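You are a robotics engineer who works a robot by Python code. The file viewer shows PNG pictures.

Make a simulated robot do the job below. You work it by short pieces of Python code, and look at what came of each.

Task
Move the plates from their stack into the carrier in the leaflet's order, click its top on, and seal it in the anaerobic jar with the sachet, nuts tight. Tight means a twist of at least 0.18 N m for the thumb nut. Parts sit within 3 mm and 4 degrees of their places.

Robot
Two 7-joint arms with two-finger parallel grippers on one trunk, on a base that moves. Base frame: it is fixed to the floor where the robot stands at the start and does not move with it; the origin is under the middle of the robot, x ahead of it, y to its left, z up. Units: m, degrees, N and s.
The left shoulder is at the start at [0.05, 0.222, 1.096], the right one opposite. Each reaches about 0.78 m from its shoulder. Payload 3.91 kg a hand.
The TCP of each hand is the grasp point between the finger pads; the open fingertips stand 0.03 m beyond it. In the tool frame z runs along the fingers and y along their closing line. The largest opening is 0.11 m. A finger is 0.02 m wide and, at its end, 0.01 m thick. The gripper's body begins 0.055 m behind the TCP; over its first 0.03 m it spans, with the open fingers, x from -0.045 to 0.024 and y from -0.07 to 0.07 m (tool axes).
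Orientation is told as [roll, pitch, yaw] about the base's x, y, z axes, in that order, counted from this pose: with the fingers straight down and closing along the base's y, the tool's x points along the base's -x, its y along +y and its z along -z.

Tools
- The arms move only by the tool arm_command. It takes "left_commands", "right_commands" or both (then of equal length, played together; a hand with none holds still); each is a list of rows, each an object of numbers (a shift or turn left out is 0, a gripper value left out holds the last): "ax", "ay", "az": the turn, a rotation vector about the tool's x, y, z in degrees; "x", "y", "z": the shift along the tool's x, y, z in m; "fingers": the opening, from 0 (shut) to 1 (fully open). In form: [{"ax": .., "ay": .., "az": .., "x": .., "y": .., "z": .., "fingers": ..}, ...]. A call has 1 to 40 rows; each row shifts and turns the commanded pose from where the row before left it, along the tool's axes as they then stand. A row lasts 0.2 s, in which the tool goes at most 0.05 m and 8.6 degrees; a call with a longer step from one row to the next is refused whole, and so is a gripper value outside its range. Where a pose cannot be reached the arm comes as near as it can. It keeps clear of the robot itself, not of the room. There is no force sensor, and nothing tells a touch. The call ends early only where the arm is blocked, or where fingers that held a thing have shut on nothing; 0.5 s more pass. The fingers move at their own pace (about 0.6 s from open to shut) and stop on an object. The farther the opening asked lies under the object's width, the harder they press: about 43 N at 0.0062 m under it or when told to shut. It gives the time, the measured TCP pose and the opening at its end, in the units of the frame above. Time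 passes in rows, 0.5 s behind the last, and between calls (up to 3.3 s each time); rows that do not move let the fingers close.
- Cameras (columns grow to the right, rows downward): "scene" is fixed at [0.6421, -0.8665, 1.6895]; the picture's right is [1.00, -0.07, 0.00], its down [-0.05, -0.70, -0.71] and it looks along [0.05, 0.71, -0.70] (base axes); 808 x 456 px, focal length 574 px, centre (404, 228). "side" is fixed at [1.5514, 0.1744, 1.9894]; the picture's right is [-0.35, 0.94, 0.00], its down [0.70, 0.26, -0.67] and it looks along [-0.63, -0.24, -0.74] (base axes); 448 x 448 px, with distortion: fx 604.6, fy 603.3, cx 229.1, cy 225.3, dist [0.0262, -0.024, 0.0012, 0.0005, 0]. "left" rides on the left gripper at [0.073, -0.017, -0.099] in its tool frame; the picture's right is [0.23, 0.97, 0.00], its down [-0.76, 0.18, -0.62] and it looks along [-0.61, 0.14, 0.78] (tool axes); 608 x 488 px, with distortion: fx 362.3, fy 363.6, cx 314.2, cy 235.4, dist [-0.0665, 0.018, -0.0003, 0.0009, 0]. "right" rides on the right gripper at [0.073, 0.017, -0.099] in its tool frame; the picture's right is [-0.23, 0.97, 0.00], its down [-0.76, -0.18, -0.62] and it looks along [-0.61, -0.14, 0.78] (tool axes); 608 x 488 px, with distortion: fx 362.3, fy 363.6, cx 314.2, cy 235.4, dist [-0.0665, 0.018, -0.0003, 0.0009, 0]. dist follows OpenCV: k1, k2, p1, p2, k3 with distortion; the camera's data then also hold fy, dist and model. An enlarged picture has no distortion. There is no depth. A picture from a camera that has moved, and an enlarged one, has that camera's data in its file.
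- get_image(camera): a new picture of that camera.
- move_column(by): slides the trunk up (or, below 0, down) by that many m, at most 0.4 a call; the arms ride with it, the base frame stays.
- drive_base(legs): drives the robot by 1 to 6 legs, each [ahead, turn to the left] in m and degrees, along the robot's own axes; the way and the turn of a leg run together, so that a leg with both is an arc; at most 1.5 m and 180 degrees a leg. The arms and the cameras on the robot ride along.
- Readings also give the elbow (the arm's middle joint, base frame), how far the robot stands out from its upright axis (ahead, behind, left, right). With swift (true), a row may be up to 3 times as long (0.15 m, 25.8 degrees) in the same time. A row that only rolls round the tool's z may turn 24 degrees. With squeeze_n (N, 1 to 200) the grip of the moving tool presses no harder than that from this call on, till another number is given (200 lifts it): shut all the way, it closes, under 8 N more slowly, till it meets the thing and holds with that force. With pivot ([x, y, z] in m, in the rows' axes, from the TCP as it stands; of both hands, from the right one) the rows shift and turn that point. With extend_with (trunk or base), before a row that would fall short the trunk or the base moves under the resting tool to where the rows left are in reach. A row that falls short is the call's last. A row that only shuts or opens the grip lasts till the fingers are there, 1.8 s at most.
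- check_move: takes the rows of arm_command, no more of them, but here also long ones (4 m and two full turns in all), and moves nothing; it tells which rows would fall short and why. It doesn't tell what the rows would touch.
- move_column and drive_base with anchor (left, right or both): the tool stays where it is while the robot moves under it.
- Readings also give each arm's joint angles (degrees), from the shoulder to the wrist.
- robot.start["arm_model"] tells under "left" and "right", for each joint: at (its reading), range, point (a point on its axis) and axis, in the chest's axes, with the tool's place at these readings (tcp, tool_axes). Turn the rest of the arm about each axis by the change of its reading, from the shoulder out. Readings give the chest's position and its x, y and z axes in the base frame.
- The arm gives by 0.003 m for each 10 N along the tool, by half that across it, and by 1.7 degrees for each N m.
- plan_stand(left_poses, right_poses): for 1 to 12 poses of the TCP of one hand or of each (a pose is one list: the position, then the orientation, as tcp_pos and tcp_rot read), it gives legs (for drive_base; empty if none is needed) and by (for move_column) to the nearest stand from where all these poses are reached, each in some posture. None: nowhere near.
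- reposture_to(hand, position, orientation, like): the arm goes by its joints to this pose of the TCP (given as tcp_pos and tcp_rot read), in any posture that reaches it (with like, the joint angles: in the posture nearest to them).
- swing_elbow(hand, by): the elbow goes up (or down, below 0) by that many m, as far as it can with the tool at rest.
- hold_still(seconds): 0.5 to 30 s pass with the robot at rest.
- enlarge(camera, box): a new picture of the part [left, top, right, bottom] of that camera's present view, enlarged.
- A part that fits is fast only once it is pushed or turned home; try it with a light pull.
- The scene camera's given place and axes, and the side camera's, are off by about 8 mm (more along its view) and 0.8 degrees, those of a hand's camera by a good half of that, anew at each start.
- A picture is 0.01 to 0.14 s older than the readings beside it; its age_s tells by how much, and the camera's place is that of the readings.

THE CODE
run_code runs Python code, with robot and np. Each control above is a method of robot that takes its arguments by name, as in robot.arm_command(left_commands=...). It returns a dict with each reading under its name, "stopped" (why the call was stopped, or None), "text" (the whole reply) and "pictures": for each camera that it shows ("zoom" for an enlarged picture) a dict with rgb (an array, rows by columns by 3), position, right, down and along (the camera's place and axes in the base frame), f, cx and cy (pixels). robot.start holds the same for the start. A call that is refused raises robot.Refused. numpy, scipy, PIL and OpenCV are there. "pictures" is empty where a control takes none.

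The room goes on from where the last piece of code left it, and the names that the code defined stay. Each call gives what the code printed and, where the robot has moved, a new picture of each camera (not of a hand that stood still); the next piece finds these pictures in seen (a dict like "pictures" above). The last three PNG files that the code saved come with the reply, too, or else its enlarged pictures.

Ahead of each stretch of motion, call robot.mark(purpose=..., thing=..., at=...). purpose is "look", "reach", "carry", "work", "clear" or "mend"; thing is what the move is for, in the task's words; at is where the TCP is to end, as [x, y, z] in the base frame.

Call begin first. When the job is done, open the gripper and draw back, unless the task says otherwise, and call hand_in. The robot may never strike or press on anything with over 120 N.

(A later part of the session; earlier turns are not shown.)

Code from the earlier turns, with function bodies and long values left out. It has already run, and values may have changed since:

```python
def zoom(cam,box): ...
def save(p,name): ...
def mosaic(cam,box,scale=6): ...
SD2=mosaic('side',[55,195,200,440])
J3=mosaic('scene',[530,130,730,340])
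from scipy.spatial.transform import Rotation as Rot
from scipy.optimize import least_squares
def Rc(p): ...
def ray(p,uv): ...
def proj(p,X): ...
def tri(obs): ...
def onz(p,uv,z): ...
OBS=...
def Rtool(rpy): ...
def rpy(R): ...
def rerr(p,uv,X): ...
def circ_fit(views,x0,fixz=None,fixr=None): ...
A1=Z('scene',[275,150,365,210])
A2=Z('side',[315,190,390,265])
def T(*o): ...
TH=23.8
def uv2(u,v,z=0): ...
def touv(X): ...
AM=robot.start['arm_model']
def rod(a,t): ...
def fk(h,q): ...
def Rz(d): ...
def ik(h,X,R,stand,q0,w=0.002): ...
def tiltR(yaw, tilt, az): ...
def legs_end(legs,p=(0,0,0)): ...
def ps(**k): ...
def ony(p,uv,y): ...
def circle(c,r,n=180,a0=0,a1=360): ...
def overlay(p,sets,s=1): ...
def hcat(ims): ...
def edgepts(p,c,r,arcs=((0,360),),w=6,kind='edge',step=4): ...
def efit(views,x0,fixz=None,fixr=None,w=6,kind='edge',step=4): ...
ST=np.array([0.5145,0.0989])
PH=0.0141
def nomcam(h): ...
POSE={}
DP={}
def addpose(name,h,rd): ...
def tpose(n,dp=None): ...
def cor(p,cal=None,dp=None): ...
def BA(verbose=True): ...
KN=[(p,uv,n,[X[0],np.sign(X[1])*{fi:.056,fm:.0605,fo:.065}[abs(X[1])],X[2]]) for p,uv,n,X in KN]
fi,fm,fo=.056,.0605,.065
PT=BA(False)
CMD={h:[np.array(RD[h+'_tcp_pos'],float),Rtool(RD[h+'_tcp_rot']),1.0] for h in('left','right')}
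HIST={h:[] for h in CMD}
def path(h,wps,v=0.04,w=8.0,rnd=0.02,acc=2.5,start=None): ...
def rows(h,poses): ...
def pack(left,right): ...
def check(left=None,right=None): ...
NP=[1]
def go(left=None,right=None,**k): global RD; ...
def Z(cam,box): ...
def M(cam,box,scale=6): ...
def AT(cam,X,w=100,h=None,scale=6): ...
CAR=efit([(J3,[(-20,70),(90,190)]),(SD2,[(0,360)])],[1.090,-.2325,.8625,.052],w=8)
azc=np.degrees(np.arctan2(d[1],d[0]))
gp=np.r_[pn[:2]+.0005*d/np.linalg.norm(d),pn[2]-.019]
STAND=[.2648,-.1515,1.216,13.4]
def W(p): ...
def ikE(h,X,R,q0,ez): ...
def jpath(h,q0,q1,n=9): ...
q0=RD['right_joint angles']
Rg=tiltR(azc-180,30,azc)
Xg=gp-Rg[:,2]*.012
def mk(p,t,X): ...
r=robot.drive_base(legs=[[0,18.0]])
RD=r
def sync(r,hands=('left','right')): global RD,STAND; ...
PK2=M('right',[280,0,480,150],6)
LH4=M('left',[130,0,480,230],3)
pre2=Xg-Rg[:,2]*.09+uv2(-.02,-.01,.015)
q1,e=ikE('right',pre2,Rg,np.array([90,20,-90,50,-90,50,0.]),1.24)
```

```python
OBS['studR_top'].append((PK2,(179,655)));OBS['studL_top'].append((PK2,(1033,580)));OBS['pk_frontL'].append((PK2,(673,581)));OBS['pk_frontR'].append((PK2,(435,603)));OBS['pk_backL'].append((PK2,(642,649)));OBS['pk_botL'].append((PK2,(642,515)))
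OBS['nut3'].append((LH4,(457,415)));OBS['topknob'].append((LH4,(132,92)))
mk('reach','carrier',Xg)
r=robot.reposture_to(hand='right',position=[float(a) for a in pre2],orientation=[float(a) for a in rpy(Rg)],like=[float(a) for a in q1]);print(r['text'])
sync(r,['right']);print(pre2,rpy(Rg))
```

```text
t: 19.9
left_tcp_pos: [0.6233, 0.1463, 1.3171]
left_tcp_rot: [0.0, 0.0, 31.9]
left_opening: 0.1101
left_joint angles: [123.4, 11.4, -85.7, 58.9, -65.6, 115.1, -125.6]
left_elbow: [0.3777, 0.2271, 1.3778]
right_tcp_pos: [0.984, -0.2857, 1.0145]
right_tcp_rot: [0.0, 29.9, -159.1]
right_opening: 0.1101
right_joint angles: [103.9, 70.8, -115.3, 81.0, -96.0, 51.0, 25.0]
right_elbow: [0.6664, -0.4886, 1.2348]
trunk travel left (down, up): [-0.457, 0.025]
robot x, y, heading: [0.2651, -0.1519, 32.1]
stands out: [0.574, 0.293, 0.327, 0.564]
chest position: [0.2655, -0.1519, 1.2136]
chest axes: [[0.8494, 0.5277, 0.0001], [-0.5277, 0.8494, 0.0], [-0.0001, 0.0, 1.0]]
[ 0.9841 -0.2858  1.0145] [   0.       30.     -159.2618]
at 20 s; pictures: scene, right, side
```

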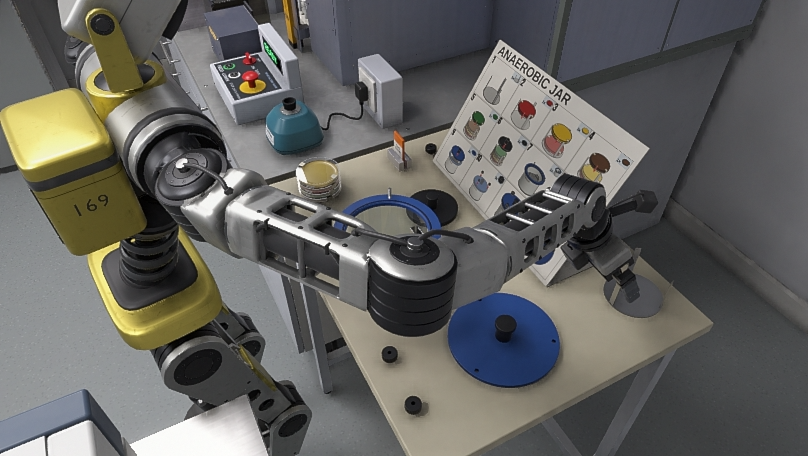

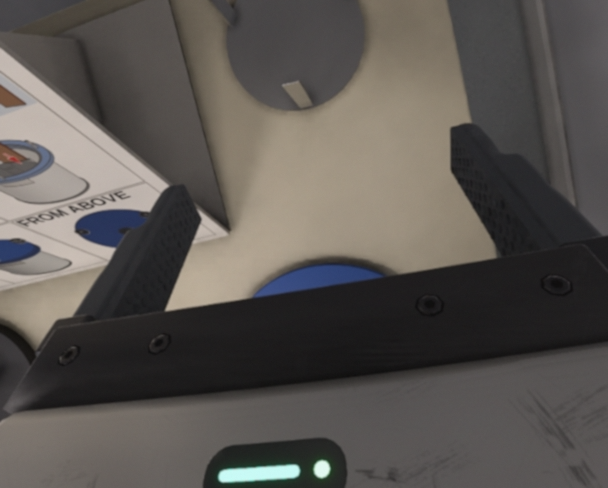

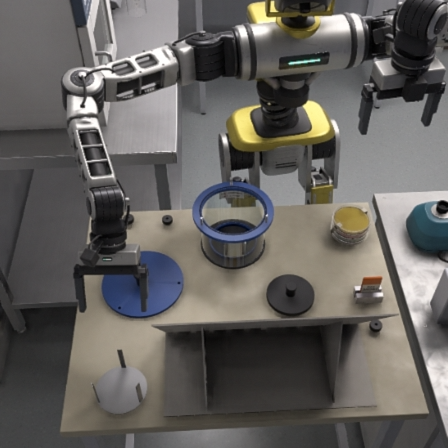

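```python
a=AT('right',[1.07,-.245,.89],200,130,6);b=M('scene',[560,170,690,320],5)
cc=CAR[0]
save(overlay(a,[circle(cc[:3],cc[3]),np.array([PT['postN_a'],PT['postN_b']])]),'a.png')
X,R=tpose('R'+str(NP[0]))
c=M('side',[60,220,160,330],6)
pts=np.array([X+R@p for p in ([0,fo,.0295],[.01,fm,.03],[.01,-fm,.03],[.0725,.0168,-.099])])
save(hcat([overlay(b,[pts]),overlay(c,[pts])]),'b.png')
RH2,G8,G9=a,b,c
```

```text
at 20 s; pictures: a.png, b.png
```

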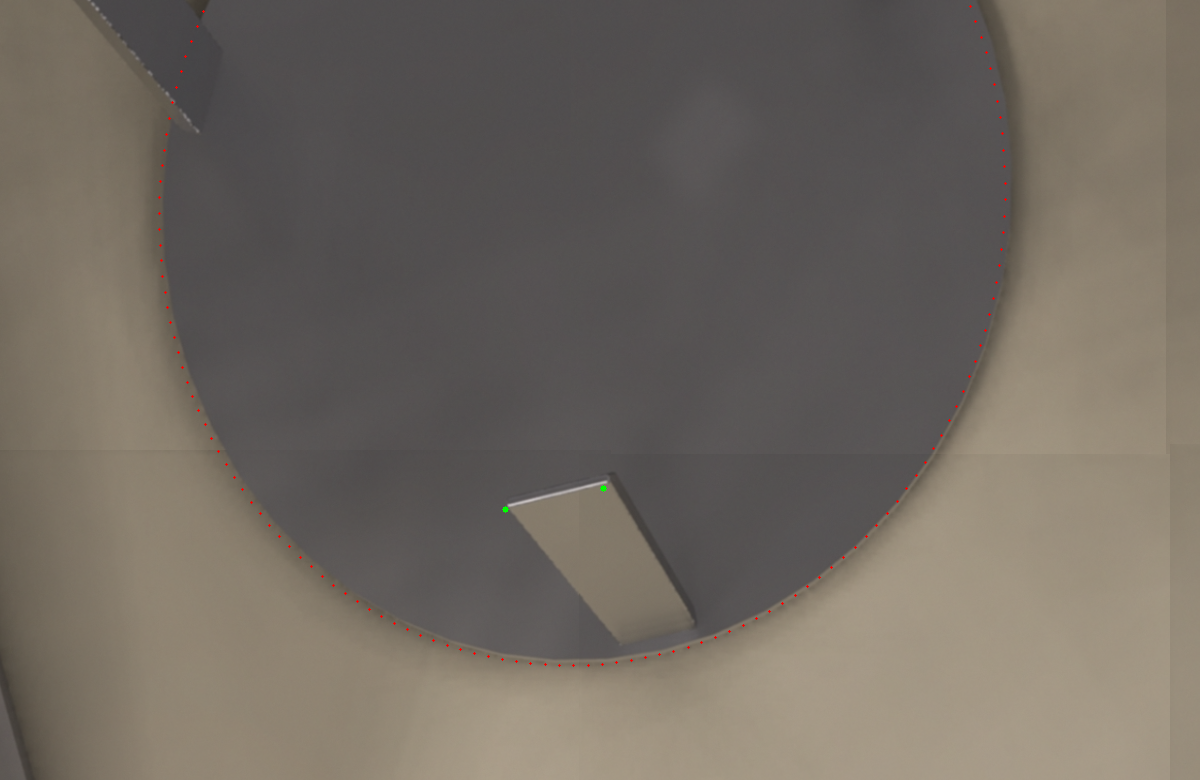

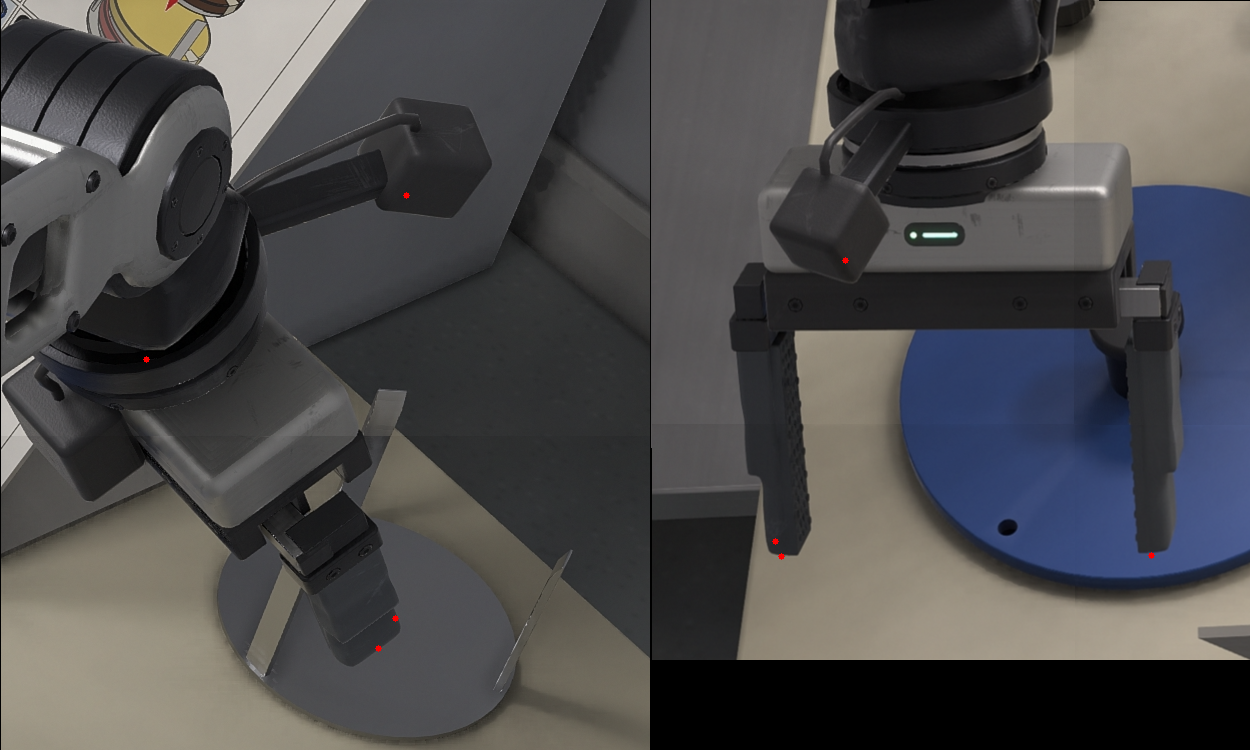

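```python
n=RH2['pose']
OBS['postN_a'].append((RH2,(507,505)));OBS['postN_b'].append((RH2,(608,481)))
KN+=[(G9,(134,554),n,[.01,fm,.03]),(G9,(504,552),n,[.01,-fm,.03]),(G8,(375,652),n,[0,fo,.0295])]
PT=BA(False);print({k:np.round(v[:3]*1000,1) for k,v in DP.items()})
CAR=efit([(J3,[(-20,70),(90,190)]),(SD2,[(0,360)])],CAR[0],w=8);print(CAR)
pn=(PT['postN_a']+PT['postN_b'])/2;d=CAR[0][:2]-pn[:2];azc=np.degrees(np.arctan2(d[1],d[0]));print(pn,azc)
CMD['right']=[pre2,Rg,1.0]
gp=np.r_[pn[:2]+.0008*d/np.linalg.norm(d),pn[2]-.022];Xg=gp-Rg[:,2]*.013
P=path('right',[(Xg-Rg[:,2]*.05,Rg,.035,.02),(Xg,Rg,.028,.015)])
if go(right=P):
    go(right=[(Xg,Rg,0)],squeeze_n=35)
save(hcat([AT('scene',gp,110)['rgb'],AT('side',gp,110)['rgb']]),'a.png')
```

```text
{'L0': array([0.1, 0. , 0.4]), 'R0': array([-0.4,  0.2,  0.4]), 'L1': array([ 0.4,  0.8, -0.6]), 'R1': array([ 0.2, -1.1,  0.4]), 'L2': array([ 0.3, -0.1, -0.4]), 'R2': array([-0.1, -0.4, -0.2]), 'L3': array([0., 0., 0.]), 'R3': array([-0.5,  0.3, -0.1])}
(array([ 1.0922, -0.2331,  0.862 ,  0.052 ]), 0.07, 133)
[ 1.0458 -0.2507  0.9302] 20.747512120923407
right t 22.1 [ 1.0402 -0.2518  0.9191] [0.2, 30.0, -159.1] err [-0.3  0.9 -0.3] [-0.16 -0.06  0.06] open 0.0289 q [84.9, 52.6, -111.8, 53.0, -84.1, 38.3, 14.0] elbow uv [ 0.485  -0.6514  1.1937]
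NOTE None ["right joints allow a turn about the tool's z of: [160.0, -180.0]"]
right t 23.1 [ 1.0401 -0.2537  0.9195] [0.1, 30.0, -159.2] err [-0.4 -1.   0.1] [-0.08 -0.03  0.01] open 0.0097 q [84.8, 52.7, -111.5, 52.7, -83.8, 38.3, 13.6] elbow uv [ 0.485  -0.6514  1.1937]
NOTE None ["right joints allow a turn about the tool's z of: [160.0, -180.0]"]
at 23 s; pictures: scene, right, side, a.png
```

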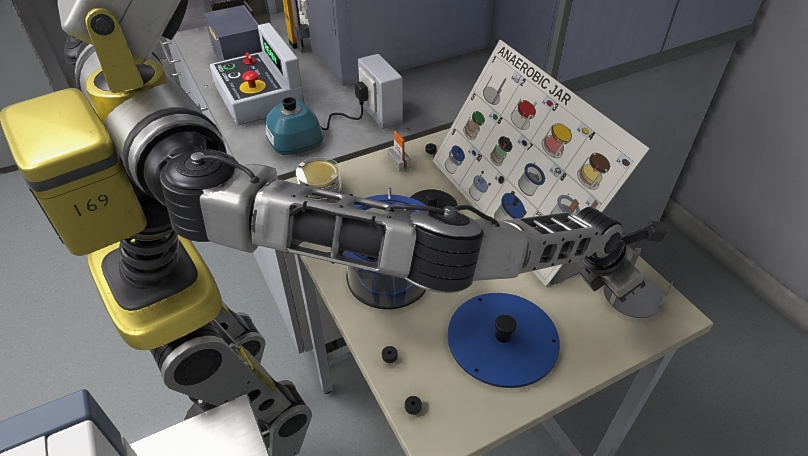

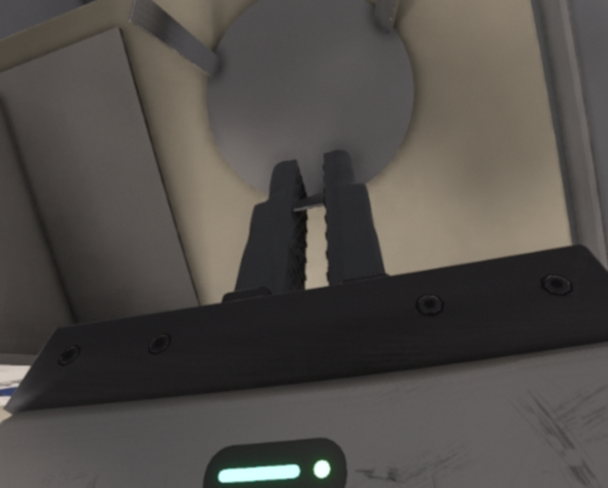

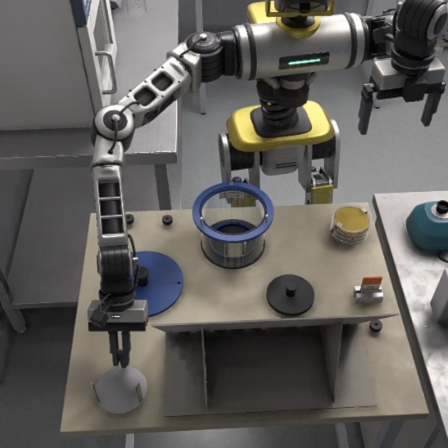

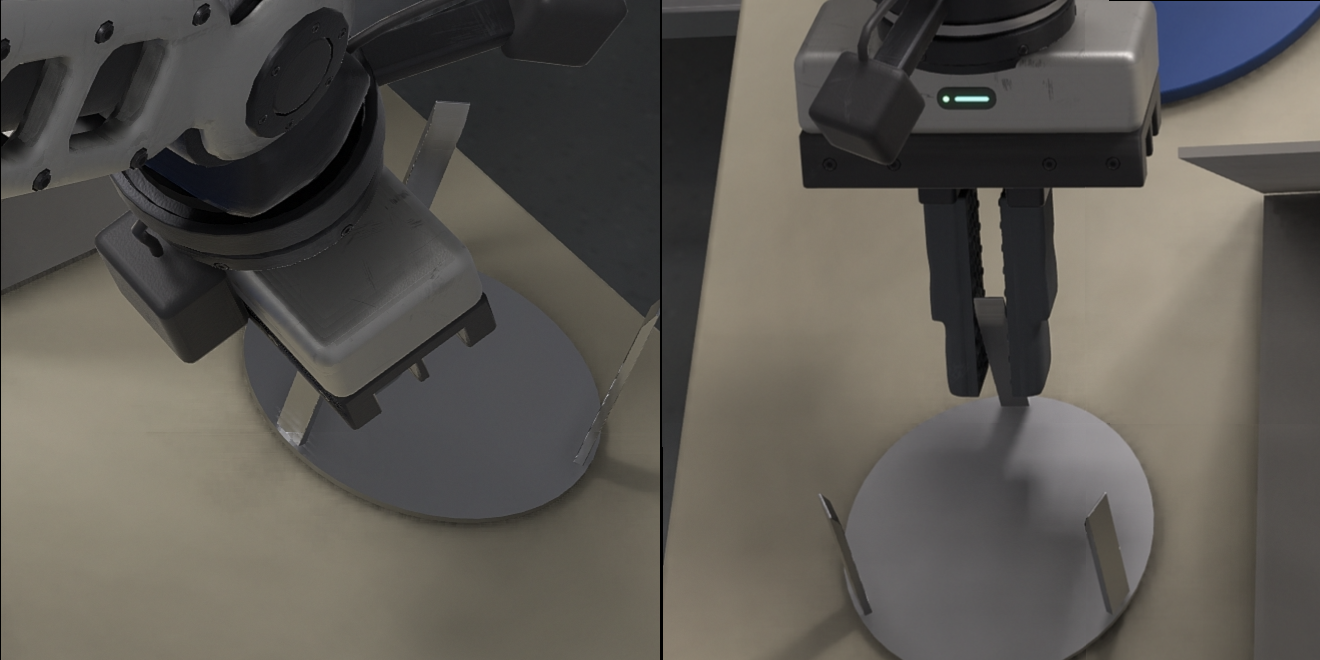

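```python
Cw=uv2(.60,-.203,CAR[0][2]);dA=TH+10-azc
Xp=Cw+Rz(dA)@(Xg-CAR[0][:3]);Rp=Rz(dA)@Rg
mk('carry','carrier',Xp)
P=path('right',[(Xg+[0,0,.025],Rg,None,.015),(uv2(.75,-.645,1.05),Rg,None,.035)])
go(right=P)
X,R=CMD['right'][:2];cX=CAR[0][:3]+X-Xg
ims=[]
for cam in('right','side','scene'):
    a=AT(cam,cX,260 if cam=='right' else 110,scale=2 if cam=='right' else 5);ims.append(overlay(a,[circle(cX,.052,60)]))
save(hcat(ims),'a.png')
```

```text
right t 25.2 [ 0.9457 -0.2884  1.05  ] [0.2, 29.9, -159.1] err [-0.8 -0.9 -0. ] [-0.2   0.03  0.06] open 0.0097 q [111.0, 77.6, -114.7, 93.3, -100.5, 59.1, 30.2] elbow uv [ 0.3807 -0.7311  1.2382]
NOTE None ["right joints allow a turn about the tool's z of: [140.0, -200.0]"]
at 25 s; pictures: scene, right, side, a.png
```

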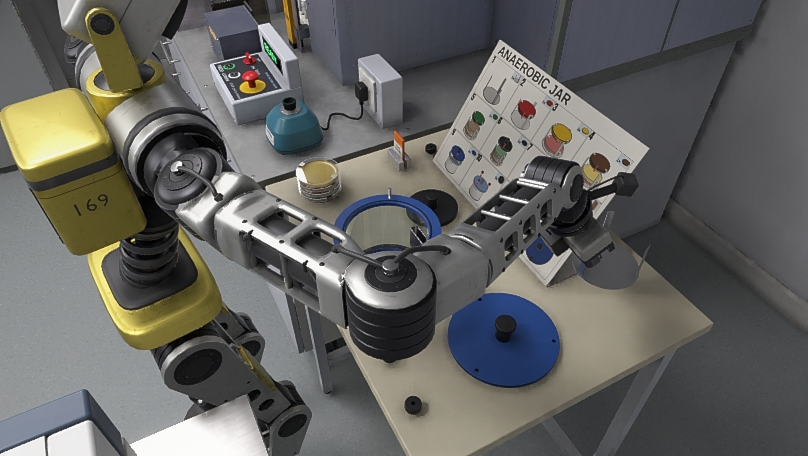

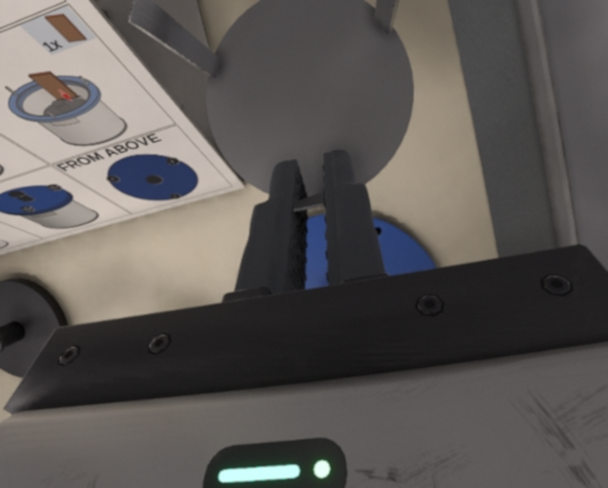

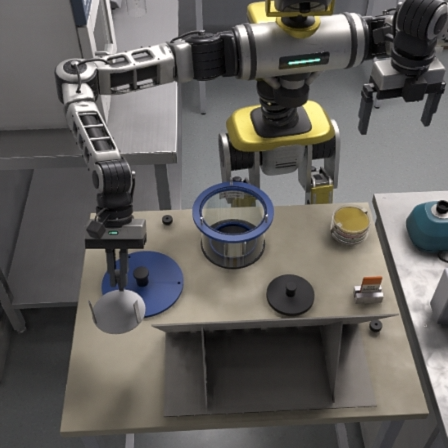

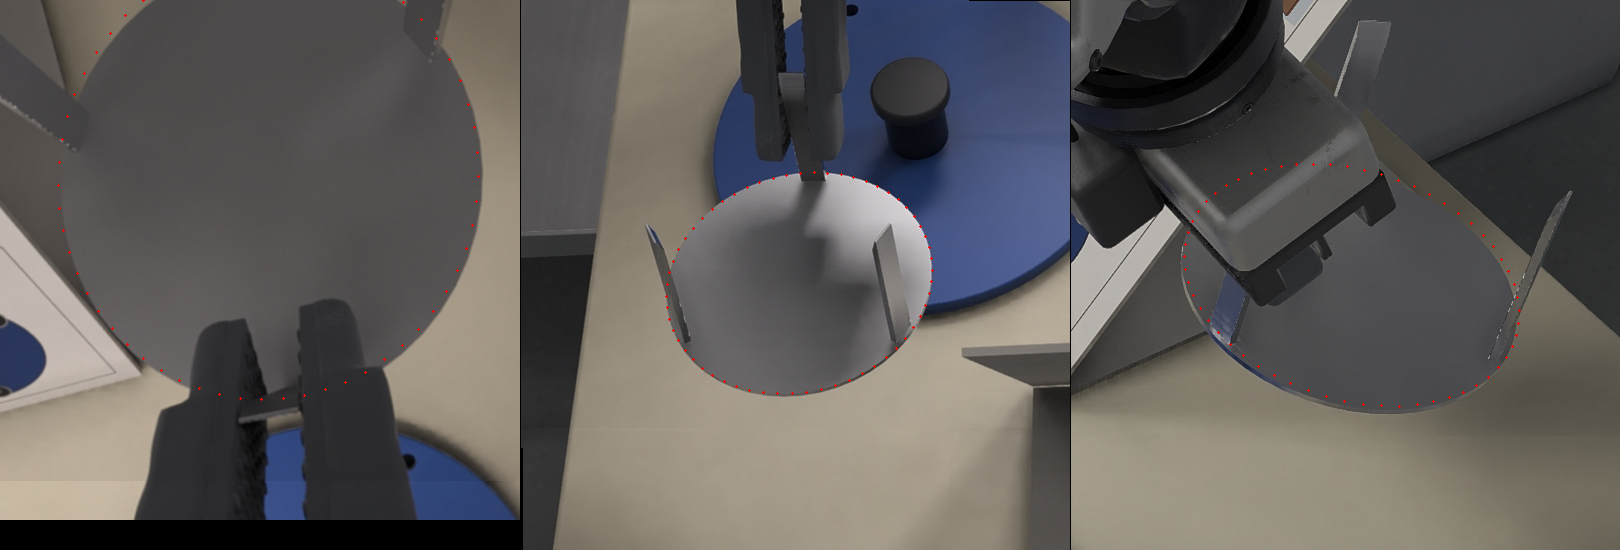

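```python
def jac(h,q):
    p,R,_=fk(h,q);Jm=np.zeros((6,7))
    for i in range(7):
        q2=q.copy();q2[i]+=.01;p2,R2,_=fk(h,q2);Jm[:,i]=np.r_[p2-p,Rot.from_matrix(R2@R.T).as_rotvec()*.2]/np.radians(.01)
    return p,R,Jm
def sim(h,poses,every=3,q=None):
    q=np.array(RD[h+'_joint angles'] if q is None else q,float);Rb=Rz(STAND[3]);c=np.array(STAND[:3])
    for k,(X,R,g) in enumerate(poses):
        for it in range(8):
            p,r,Jm=jac(h,q);e=np.r_[Rb.T@(X-c)-p,Rot.from_matrix(Rb.T@R@r.T).as_rotvec()*.2]
            q+=np.degrees(Jm.T@np.linalg.solve(Jm@Jm.T+1e-5*np.eye(6),e))*(.5 if it<4 else 1)
        if every and (k%every==0 or k==len(poses)-1):
            pts=fk(h,q)[2];print(k,np.round(touv(X),3),np.round(q),'elbow',np.round(touv(W(pts[3])),3),'wrist',np.round(touv(W(pts[5])),3))
    return q
P=path('right',[(uv2(.68,-.55,1.10),Rg),(uv2(.61,-.27,1.10),Rp),(Xp+uv2(.015,.015,.11),Rp),(Xp+[0,0,.02],Rp,None,.03),(Xp+[0,0,.0003],Rp,None,.008)])
sim('right',P);check(right=P)
```

```text
0 [ 0.745 -0.639  1.053] [ 111.   78. -114.   95. -101.   60.   32.] elbow [ 0.38  -0.732  1.235] wrist [ 0.651 -0.634  1.218]
3 [ 0.693 -0.566  1.09 ] [ 117.   80. -112.  114. -105.   71.   47.] elbow [ 0.369 -0.736  1.24 ] wrist [ 0.598 -0.561  1.254]
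6 [ 0.657 -0.459  1.1  ] [ 117.   68. -110.  125. -106.   76.   66.] elbow [ 0.415 -0.71   1.266] wrist [ 0.562 -0.461  1.265]
9 [ 0.629 -0.347  1.1  ] [ 115.   48. -107.  127. -105.   77.   83.] elbow [ 0.483 -0.64   1.299] wrist [ 0.535 -0.358  1.265]
12 [ 0.594 -0.247  1.077] [ 111.   28. -105.  124. -107.   78.   98.] elbow [ 0.532 -0.543  1.308] wrist [ 0.5   -0.264  1.241]
15 [ 0.556 -0.203  1.001] [ 102.   14. -111.  123. -119.   79.  113.] elbow [ 0.555 -0.472  1.27 ] wrist [ 0.462 -0.219  1.166]
18 [ 0.546 -0.212  0.934] [  95.   12. -119.  122. -130.   77.  119.] elbow [ 0.56  -0.464  1.227] wrist [ 0.452 -0.229  1.099]
21 [ 0.546 -0.213  0.92 ] [  93.   12. -120.  121. -133.   76.  120.] elbow [ 0.56  -0.461  1.218] wrist [ 0.452 -0.229  1.084]
22 rows; every row is in reach
at 25 s; pictures: scene, side
```

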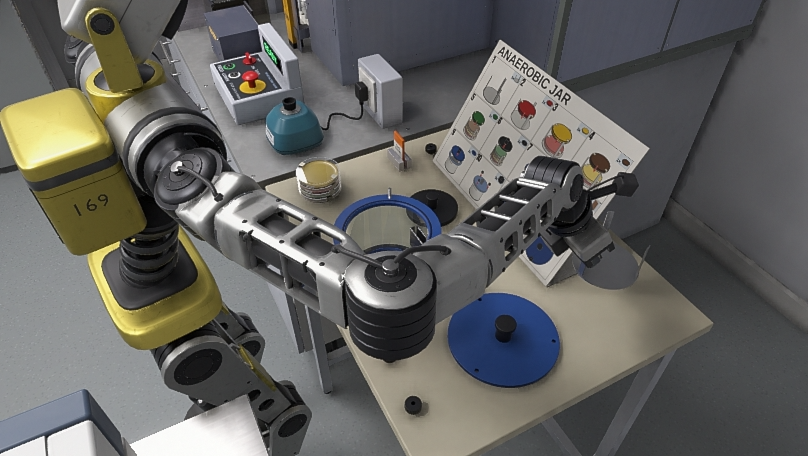

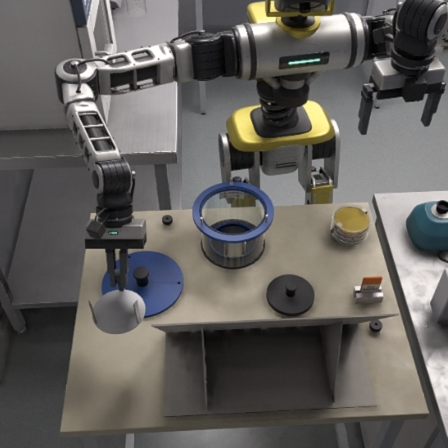

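```python
mk('carry','carrier',Xp)
go(right=P)
ims=[]
for cam in('right','side','left'):
    a=AT(cam,Cw,260 if cam=='right' else 130,scale=2 if cam=='right' else 4);ims.append(overlay(a,[circle(Cw,.052,60)]))
save(hcat(ims),'a.png')
```

```text
right t 29.9 [0.5854 0.0245 0.9194] [0.1, 29.9, -146.2] err [ 0.4 -1.1 -0.3] [-0.13  0.03 -0.04] open 0.0097 q [92.4, 11.7, -120.3, 120.5, -133.0, 76.2, 119.8] elbow uv [ 0.56   -0.4613  1.2194]
NOTE None ["right joints allow a turn about the tool's z of: [90.0, -320.0]"]
at 30 s; pictures: scene, right, side, a.png
```

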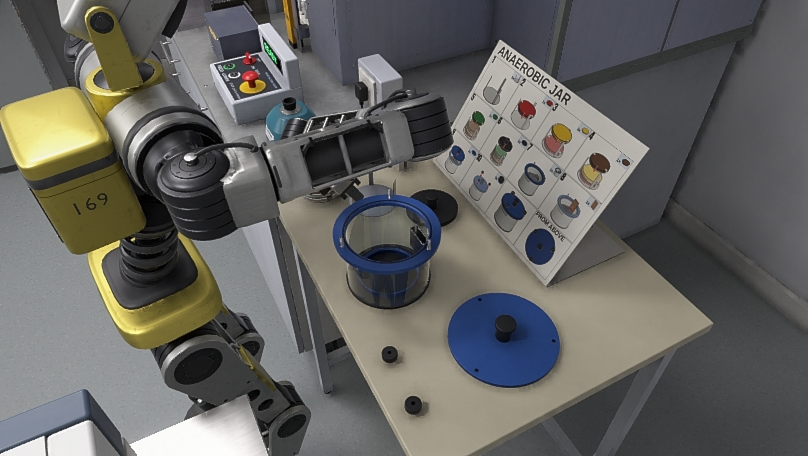

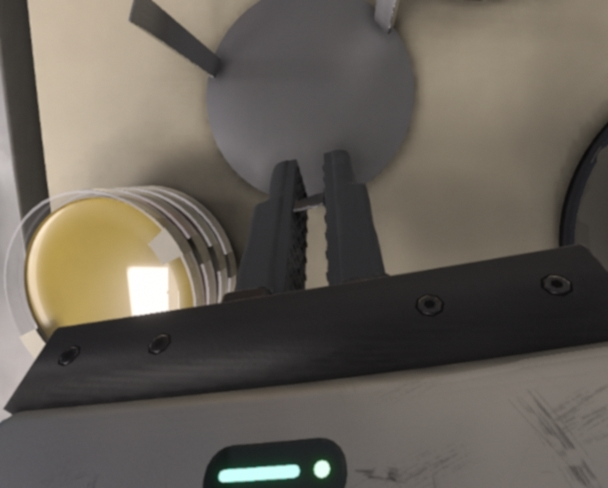

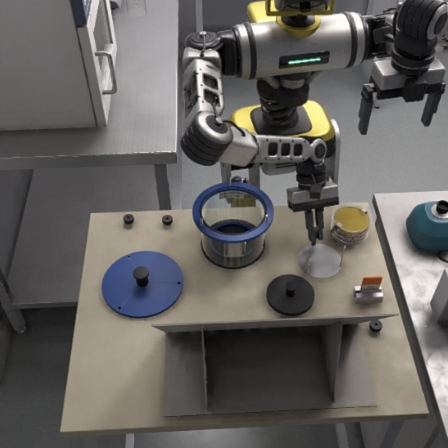

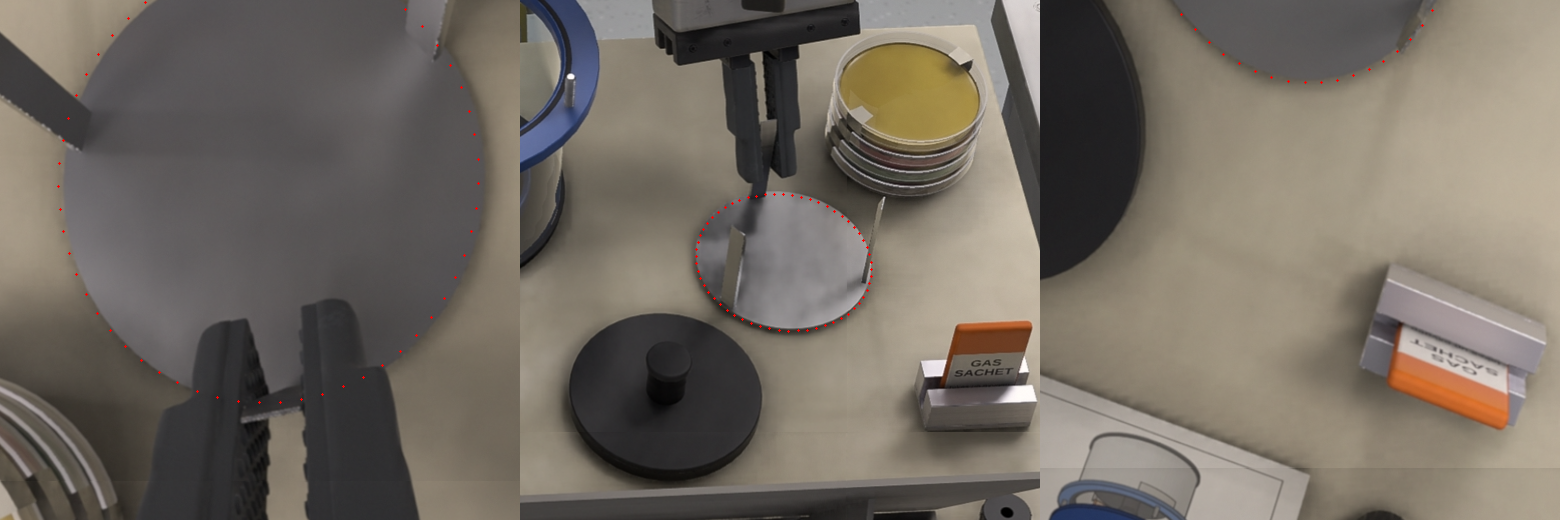

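```python
Y=efit([(A1,[(-120,140)]),(A2,[(-20,130)])],[*ST,.9155,.0452],kind='ridge');print(Y)
ST=Y[0][:2];ZT=Y[0][2]-4*PH;print(ZT)
mk('clear','carrier',Xp+[0,0,.06])
go(right=[(CMD['right'][0],Rp,.03/.11)])
Ry=Rtool([0,0,-123.7]);Xy=np.r_[ST,Y[0][2]-.0105+.03]
P=path('right',[(Xp+[0,0,.05]-Rp[:,2]*.01,Rp,.035,.025),(Xy+[0,0,.055],Ry,.106),(Xy+[0,0,.022],Ry,.106,.02)])
sim('right',P)
mk('reach','yellow plate',Xy)
go(right=P)
a=AT('right',Y[0][:3],300,280,3);b=AT('side',Y[0][:3],110,140,6)
print(efit([(a,[(0,360)])],Y[0],kind='ridge',fixr=.0452,w=10))
X,R=CMD['right'][:2];pts=np.array([X+R@p for p in ([.01,fi,.03],[-.01,fi,.03],[.01,-fi,.03],[-.01,-fi,.03])])
save(hcat([overlay(a,[circle(Y[0][:3],.0452,60)]),overlay(b,[pts])]),'a.png')
```

```text
(array([0.515 , 0.099 , 0.9153, 0.0452]), 0.02, 102)
0.8588910976728078
right t 30.5 [0.5854 0.0246 0.9194] [0.1, 29.9, -146.1] err [ 0.4 -1.  -0.3] [-0.13  0.03  0.06] open 0.0297 q [92.4, 11.7, -120.3, 120.5, -133.0, 76.2, 119.8] elbow uv [ 0.56   -0.4613  1.2194]
NOTE None ["right joints allow a turn about the tool's z of: [90.0, -320.0]"]
0 [ 0.545 -0.213  0.925] [  93.   12. -120.  121. -132.   76.  120.] elbow [ 0.56  -0.462  1.22 ] wrist [ 0.452 -0.229  1.089]
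3 [ 0.539 -0.205  0.973] [  99.   13. -113.  124. -121.   78.  114.] elbow [ 0.558 -0.467  1.253] wrist [ 0.452 -0.222  1.142]
6 [ 0.522 -0.154  0.985] [  99.    7. -106.  109.  -98.   74.   88.] elbow [ 0.557 -0.433  1.253] wrist [ 0.486 -0.165  1.172]
9 [ 0.511 -0.117  0.971] [  94.   -1. -103.   95.  -87.   76.   70.] elbow [ 0.553 -0.395  1.228] wrist [ 0.511 -0.118  1.161]
11 [ 0.511 -0.117  0.957] [  92.   -1. -105.   94.  -89.   75.   70.] elbow [ 0.553 -0.393  1.22 ] wrist [ 0.511 -0.117  1.147]
right t 33.4 [0.5164 0.099  0.9567] [0.0, 0.0, -123.7] err [ 1.4 -0.  -0.1] [ 0.  0. -0.] open 0.1058 q [92.1, -0.9, -104.6, 94.3, -88.8, 75.4, 70.2] elbow uv [ 0.555  -0.3941  1.216 ]
NOTE None ["right joints allow a turn about the tool's z of: [100.0, -240.0]"]
(array([0.517 , 0.0996, 0.9157, 0.0452]), 0.07, 84)
at 33 s; pictures: scene, right, side, a.png
```

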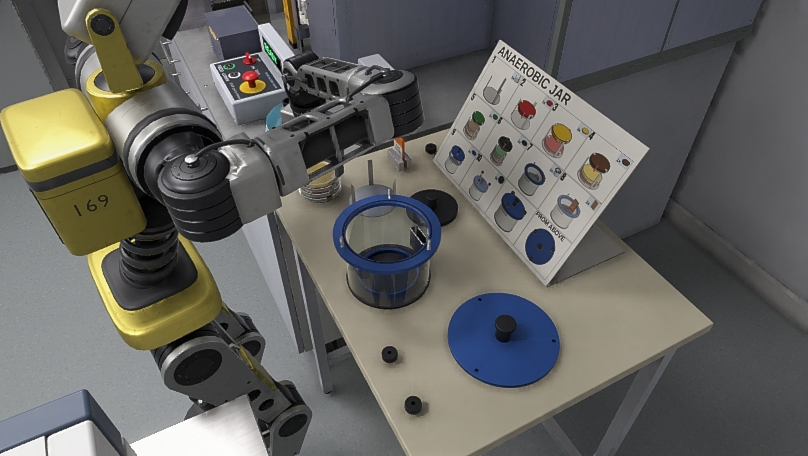

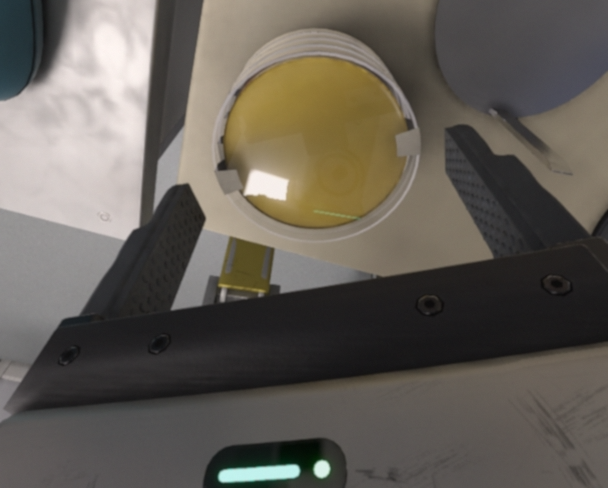

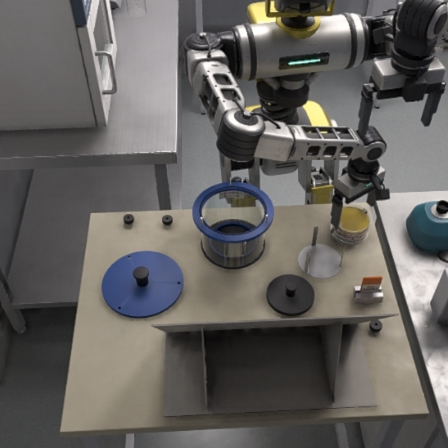

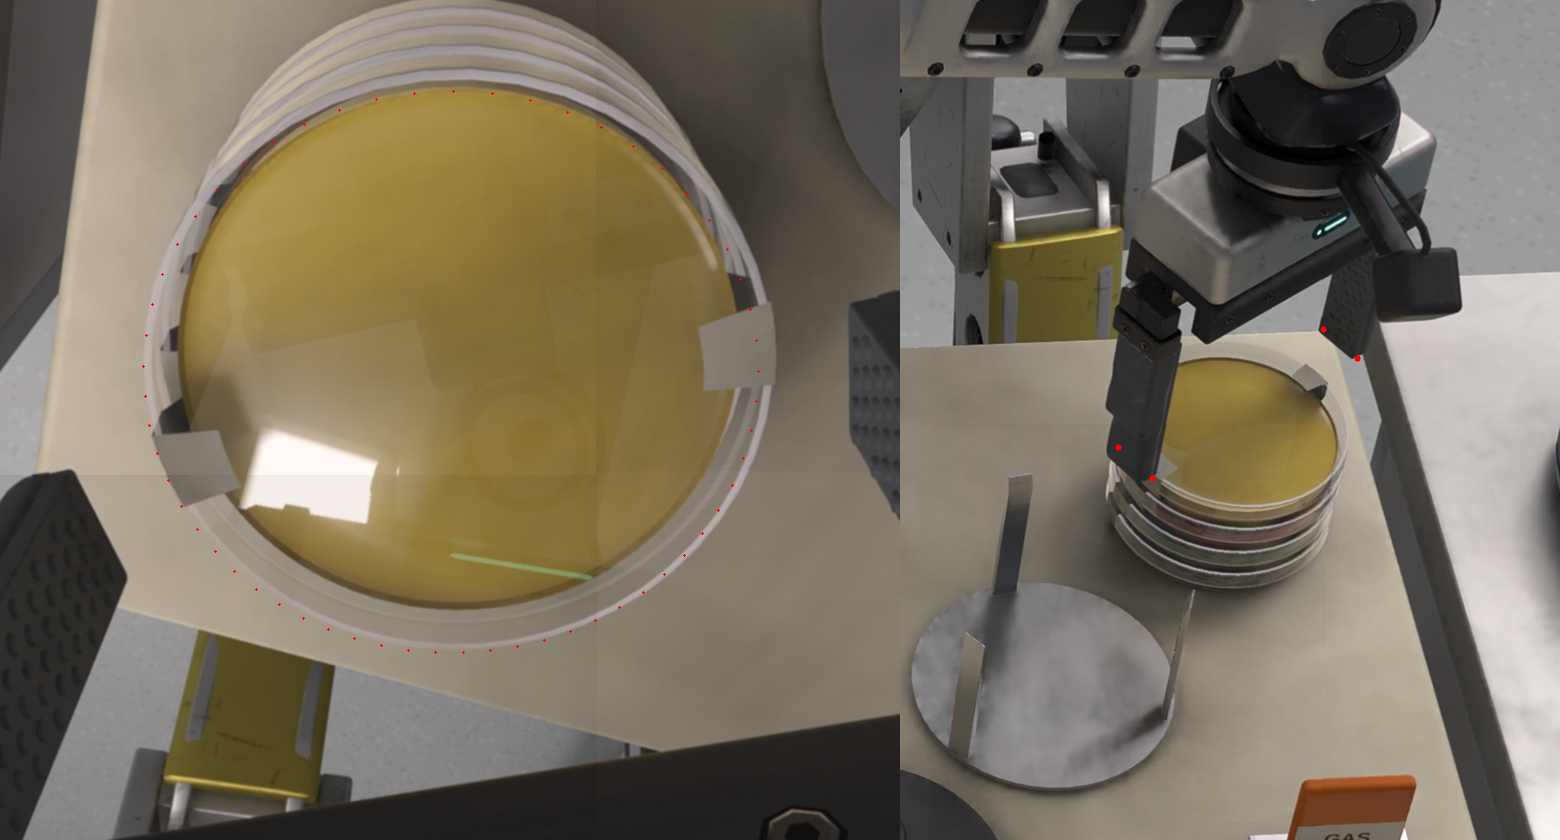

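```python
_go=go
def go(left=None,right=None,**k):
    global RD
    d=pack(left,right);r=robot.arm_command(**{h+'_commands':rows(h,p) for h,p in d.items()},**k);RD=r;NP[0]+=1
    for h,p in d.items():
        X=np.array(r[h+'_tcp_pos']);R=Rtool(r[h+'_tcp_rot']);CMD[h]=list(p[-1])
        e=X-CMD[h][0];a=np.degrees(Rot.from_matrix(R@CMD[h][1].T).as_rotvec())
        print(h,'t',r['t'],X,r[h+'_tcp_rot'],'err',np.round(e*1000,1),np.round(a,2),'open',r[h+'_opening'],'q',np.round(r[h+'_joint angles']),'elb',np.round(touv(r[h+'_elbow']),2))
        HIST[h].append((CMD[h][0],e,a))
        if r['stopped']: CMD[h]=[X,R,p[-1][2]];HIST[h]=[]
    for h in('left','right'):
        n=h[0].upper()+str(NP[0]);POSE[n]=(h,np.array(CMD[h][0]),CMD[h][1]);DP[n]=np.zeros(6)
    extra=[l for l in r['text'].split('\n') if not l.startswith(('t:','left_','right_','trunk','robot x','stands','chest')) and 'joints allow' not in l]
    if extra or r['stopped']: print('NOTE',r['stopped'],extra)
    return not r['stopped']
def grip(h,w,**k): return go(**{h:[(CMD[h][0],CMD[h][1],w/.11)]},**k)
def wait(h,n): return [tuple(CMD[h])]*n
Xy=Xy+[.0004,.0004,.0003]
mk('reach','yellow plate',Xy)
if go(right=path('right',[(Xy,Ry,.102,.012)],acc=1.5)): grip('right',0,squeeze_n=15)
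PARK_R=uv2(.68,-.42,1.06);Rc_R=Rtool([0,0,-86.2]);Rc_L=Rtool([0,0,93.8])
PR=path('right',[(Xy+[0,0,.02],Ry,None,.012),(Xy+uv2(.02,-.01,.075),Ry),(uv2(.66,-.27,1.055),Rc_R),(PARK_R,Rc_R)])
Rr=Rtool([0,0,47.7]);Xr=np.r_[ST+[-.0002,.0003],Y[0][2]-PH-.0105+.03]
PL=wait('left',6)+path('left',[(Xr+uv2(0,.02,.2),Rr,.106),(Xr+[0,0,.06],Rr),(Xr+[0,0,.022],Rr,.106,.02)])
sim('right',PR);sim('left',PL);check(left=PL,right=PR)
save(AT('side',Y[0][:3],90,110,6),'a.png')
```

```text
right t 34.5 [0.5149 0.099  0.9359] [-0.1, 0.0, -123.7] err [-0.5 -0.4  0.8] [ 0.06  0.08 -0.  ] open 0.1028 q [  90.   -2. -106.   93.  -91.   74.   70.] elb [ 0.55 -0.39  1.21]
right t 35.9 [0.5148 0.0987 0.9357] [0.0, 0.0, -123.7] err [-0.6 -0.7  0.6] [ 0.  0. -0.] open 0.0913 q [  91.   -2. -107.   93.  -90.   73.   70.] elb [ 0.56 -0.39  1.21]
0 [ 0.512 -0.117  0.938] [  91.   -2. -107.   93.  -90.   73.   70.] elbow [ 0.552 -0.39   1.212] wrist [ 0.512 -0.117  1.128]
3 [ 0.526 -0.126  0.988] [  96.    2. -102.   95.  -85.   77.   67.] elbow [ 0.555 -0.406  1.239] wrist [ 0.526 -0.126  1.178]
6 [ 0.592 -0.194  1.031] [  99.   15. -100.   96.  -82.   82.   37.] elbow [ 0.557 -0.478  1.257] wrist [ 0.592 -0.194  1.221]
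9 [ 0.657 -0.281  1.054] [100.  29. -99.  92. -81.  86.   2.] elbow [ 0.544 -0.546  1.26 ] wrist [ 0.657 -0.281  1.244]
12 [ 0.676 -0.39   1.059] [102.  45. -99.  96. -82.  88. -12.] elbow [ 0.507 -0.624  1.256] wrist [ 0.676 -0.39   1.249]
14 [ 0.68 -0.42  1.06] [ 102.   49. -100.   96.  -82.   89.  -16.] elbow [ 0.495 -0.642  1.254] wrist [ 0.68 -0.42  1.25]
0 [ 0.629 -0.118  1.317] [ 123.   12.  -86.   59.  -66.  115. -126.] elbow [0.438 0.055 1.377] wrist [ 0.629 -0.118  1.507]
3 [ 0.629 -0.118  1.317] [ 123.   12.  -86.   59.  -66.  115. -126.] elbow [0.438 0.055 1.377] wrist [ 0.629 -0.118  1.507]
6 [ 0.625 -0.117  1.31 ] [ 123.   13.  -86.   62.  -65.  114. -124.] elbow [0.437 0.063 1.374] wrist [ 0.625 -0.117  1.5  ]
9 [ 0.574 -0.108  1.226] [ 117.   26.  -87.   92.  -64.  103. -103.] elbow [0.426 0.128 1.342] wrist [ 0.574 -0.108  1.416]
12 [ 0.519 -0.1    1.125] [111.  35. -93. 116. -71.  91. -85.] elbow [0.413 0.169 1.304] wrist [ 0.519 -0.1    1.315]
15 [ 0.511 -0.112  1.012] [ 100.   33. -103.  121.  -87.   79.  -78.] elbow [0.434 0.161 1.254] wrist [ 0.511 -0.112  1.202]
18 [ 0.511 -0.117  0.947] [  93.   31. -109.  118.  -96.   74.  -76.] elbow [0.445 0.152 1.219] wrist [ 0.511 -0.117  1.137]
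19 [ 0.511 -0.117  0.943] [  92.   30. -109.  118.  -97.   73.  -76.] elbow [0.445 0.151 1.217] wrist [ 0.511 -0.117  1.133]
20 rows; every row is in reach
at 36 s; pictures: scene, right, side, a.png
```

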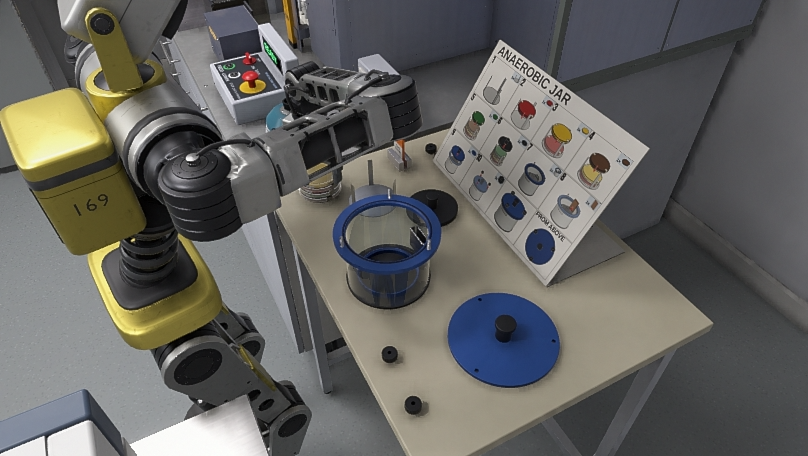

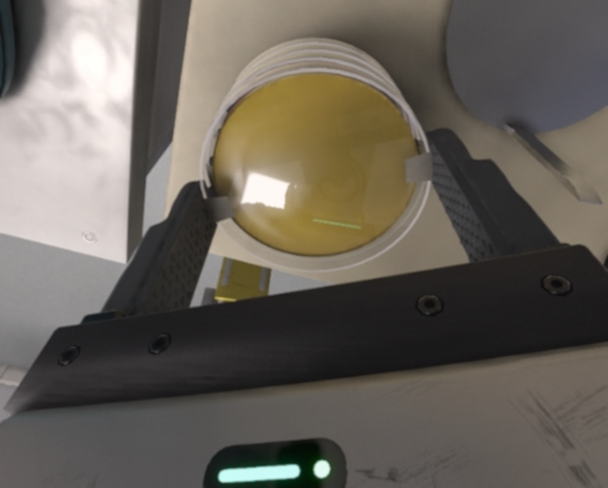

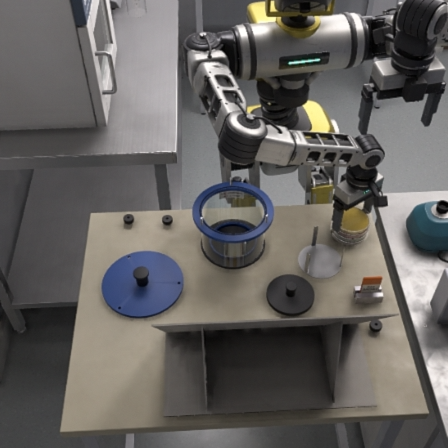

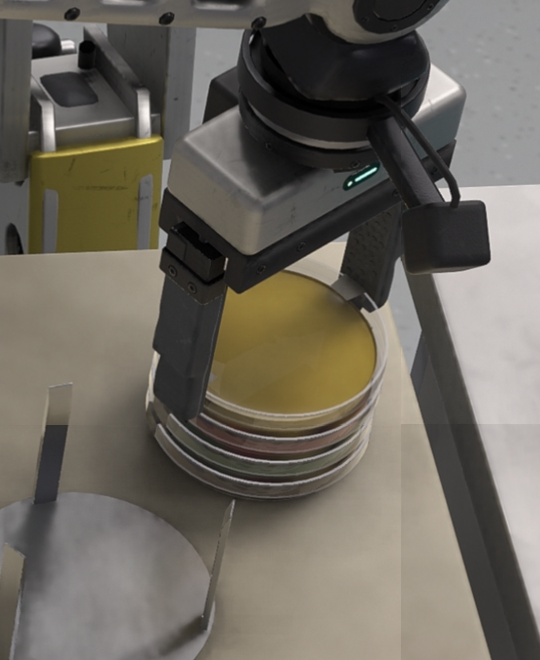

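```python
PARK_R=uv2(.70,-.42,1.06)
PR=path('right',[(Xy+[0,0,.02],Ry,None,.012),(Xy+uv2(.015,-.005,.062),Ry),(uv2(.68,-.265,1.012),Rc_R),(uv2(.70,-.34,1.055),Rc_R),(PARK_R,Rc_R)])
PL=wait('left',7)+path('left',[(Xr+uv2(0,.03,.22),Rr,.106),(Xr+[0,0,.06],Rr),(Xr+[0,0,.022],Rr,.106,.02)])
mk('carry','yellow plate',PARK_R)
go(left=PL,right=PR)
def plate_look(h,z,c=None,arcs=((0,360),),w=14):
    c=np.r_[ST if c is None else c[:2],z];a=AT(h,c,300,280,3)
    f=efit([(a,arcs)],[*c,.0452],kind='ridge',fixr=.0452,w=w);print(h,f,'off',np.round((f[0][:3]-c)*1000,1))
    return f[0][:3],overlay(a,[circle(c,.0452,60),circle(f[0][:3],.0452,60)])
pr,im=plate_look('left',Y[0][2]-PH)
py,im2=plate_look('right',PARK_R[2]-.0195,PARK_R)
save(hcat([im,im2]),'a.png')
```

```text
left t 40.5 [0.5161 0.0994 0.9431] [0.0, -0.1, 47.5] err [1.3 0.1 0.4] [ 0.07 -0.07 -0.2 ] open 0.1073 q [ 101.   27. -119.  118.  -92.   65.  -75.] elb [0.45 0.14 1.26]
right t 40.5 [ 0.8091 -0.1025  1.0603] [-0.2, 0.2, -86.1] err [-0.9 -0.7  0.3] [0.19 0.21 0.1 ] open 0.0913 q [ 102.   47. -100.   91.  -82.   88.  -19.] elb [ 0.5  -0.63  1.25]
left (array([0.5143, 0.1001, 0.9004, 0.0452]), 0.06, 79) off [-0.7  1.  -0.8]
right (array([ 0.8097, -0.1013,  1.0406,  0.0452]), 0.09, 78) off [-0.2  0.5  0.1]
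at 40 s; pictures: scene, right, left, side, a.png
```

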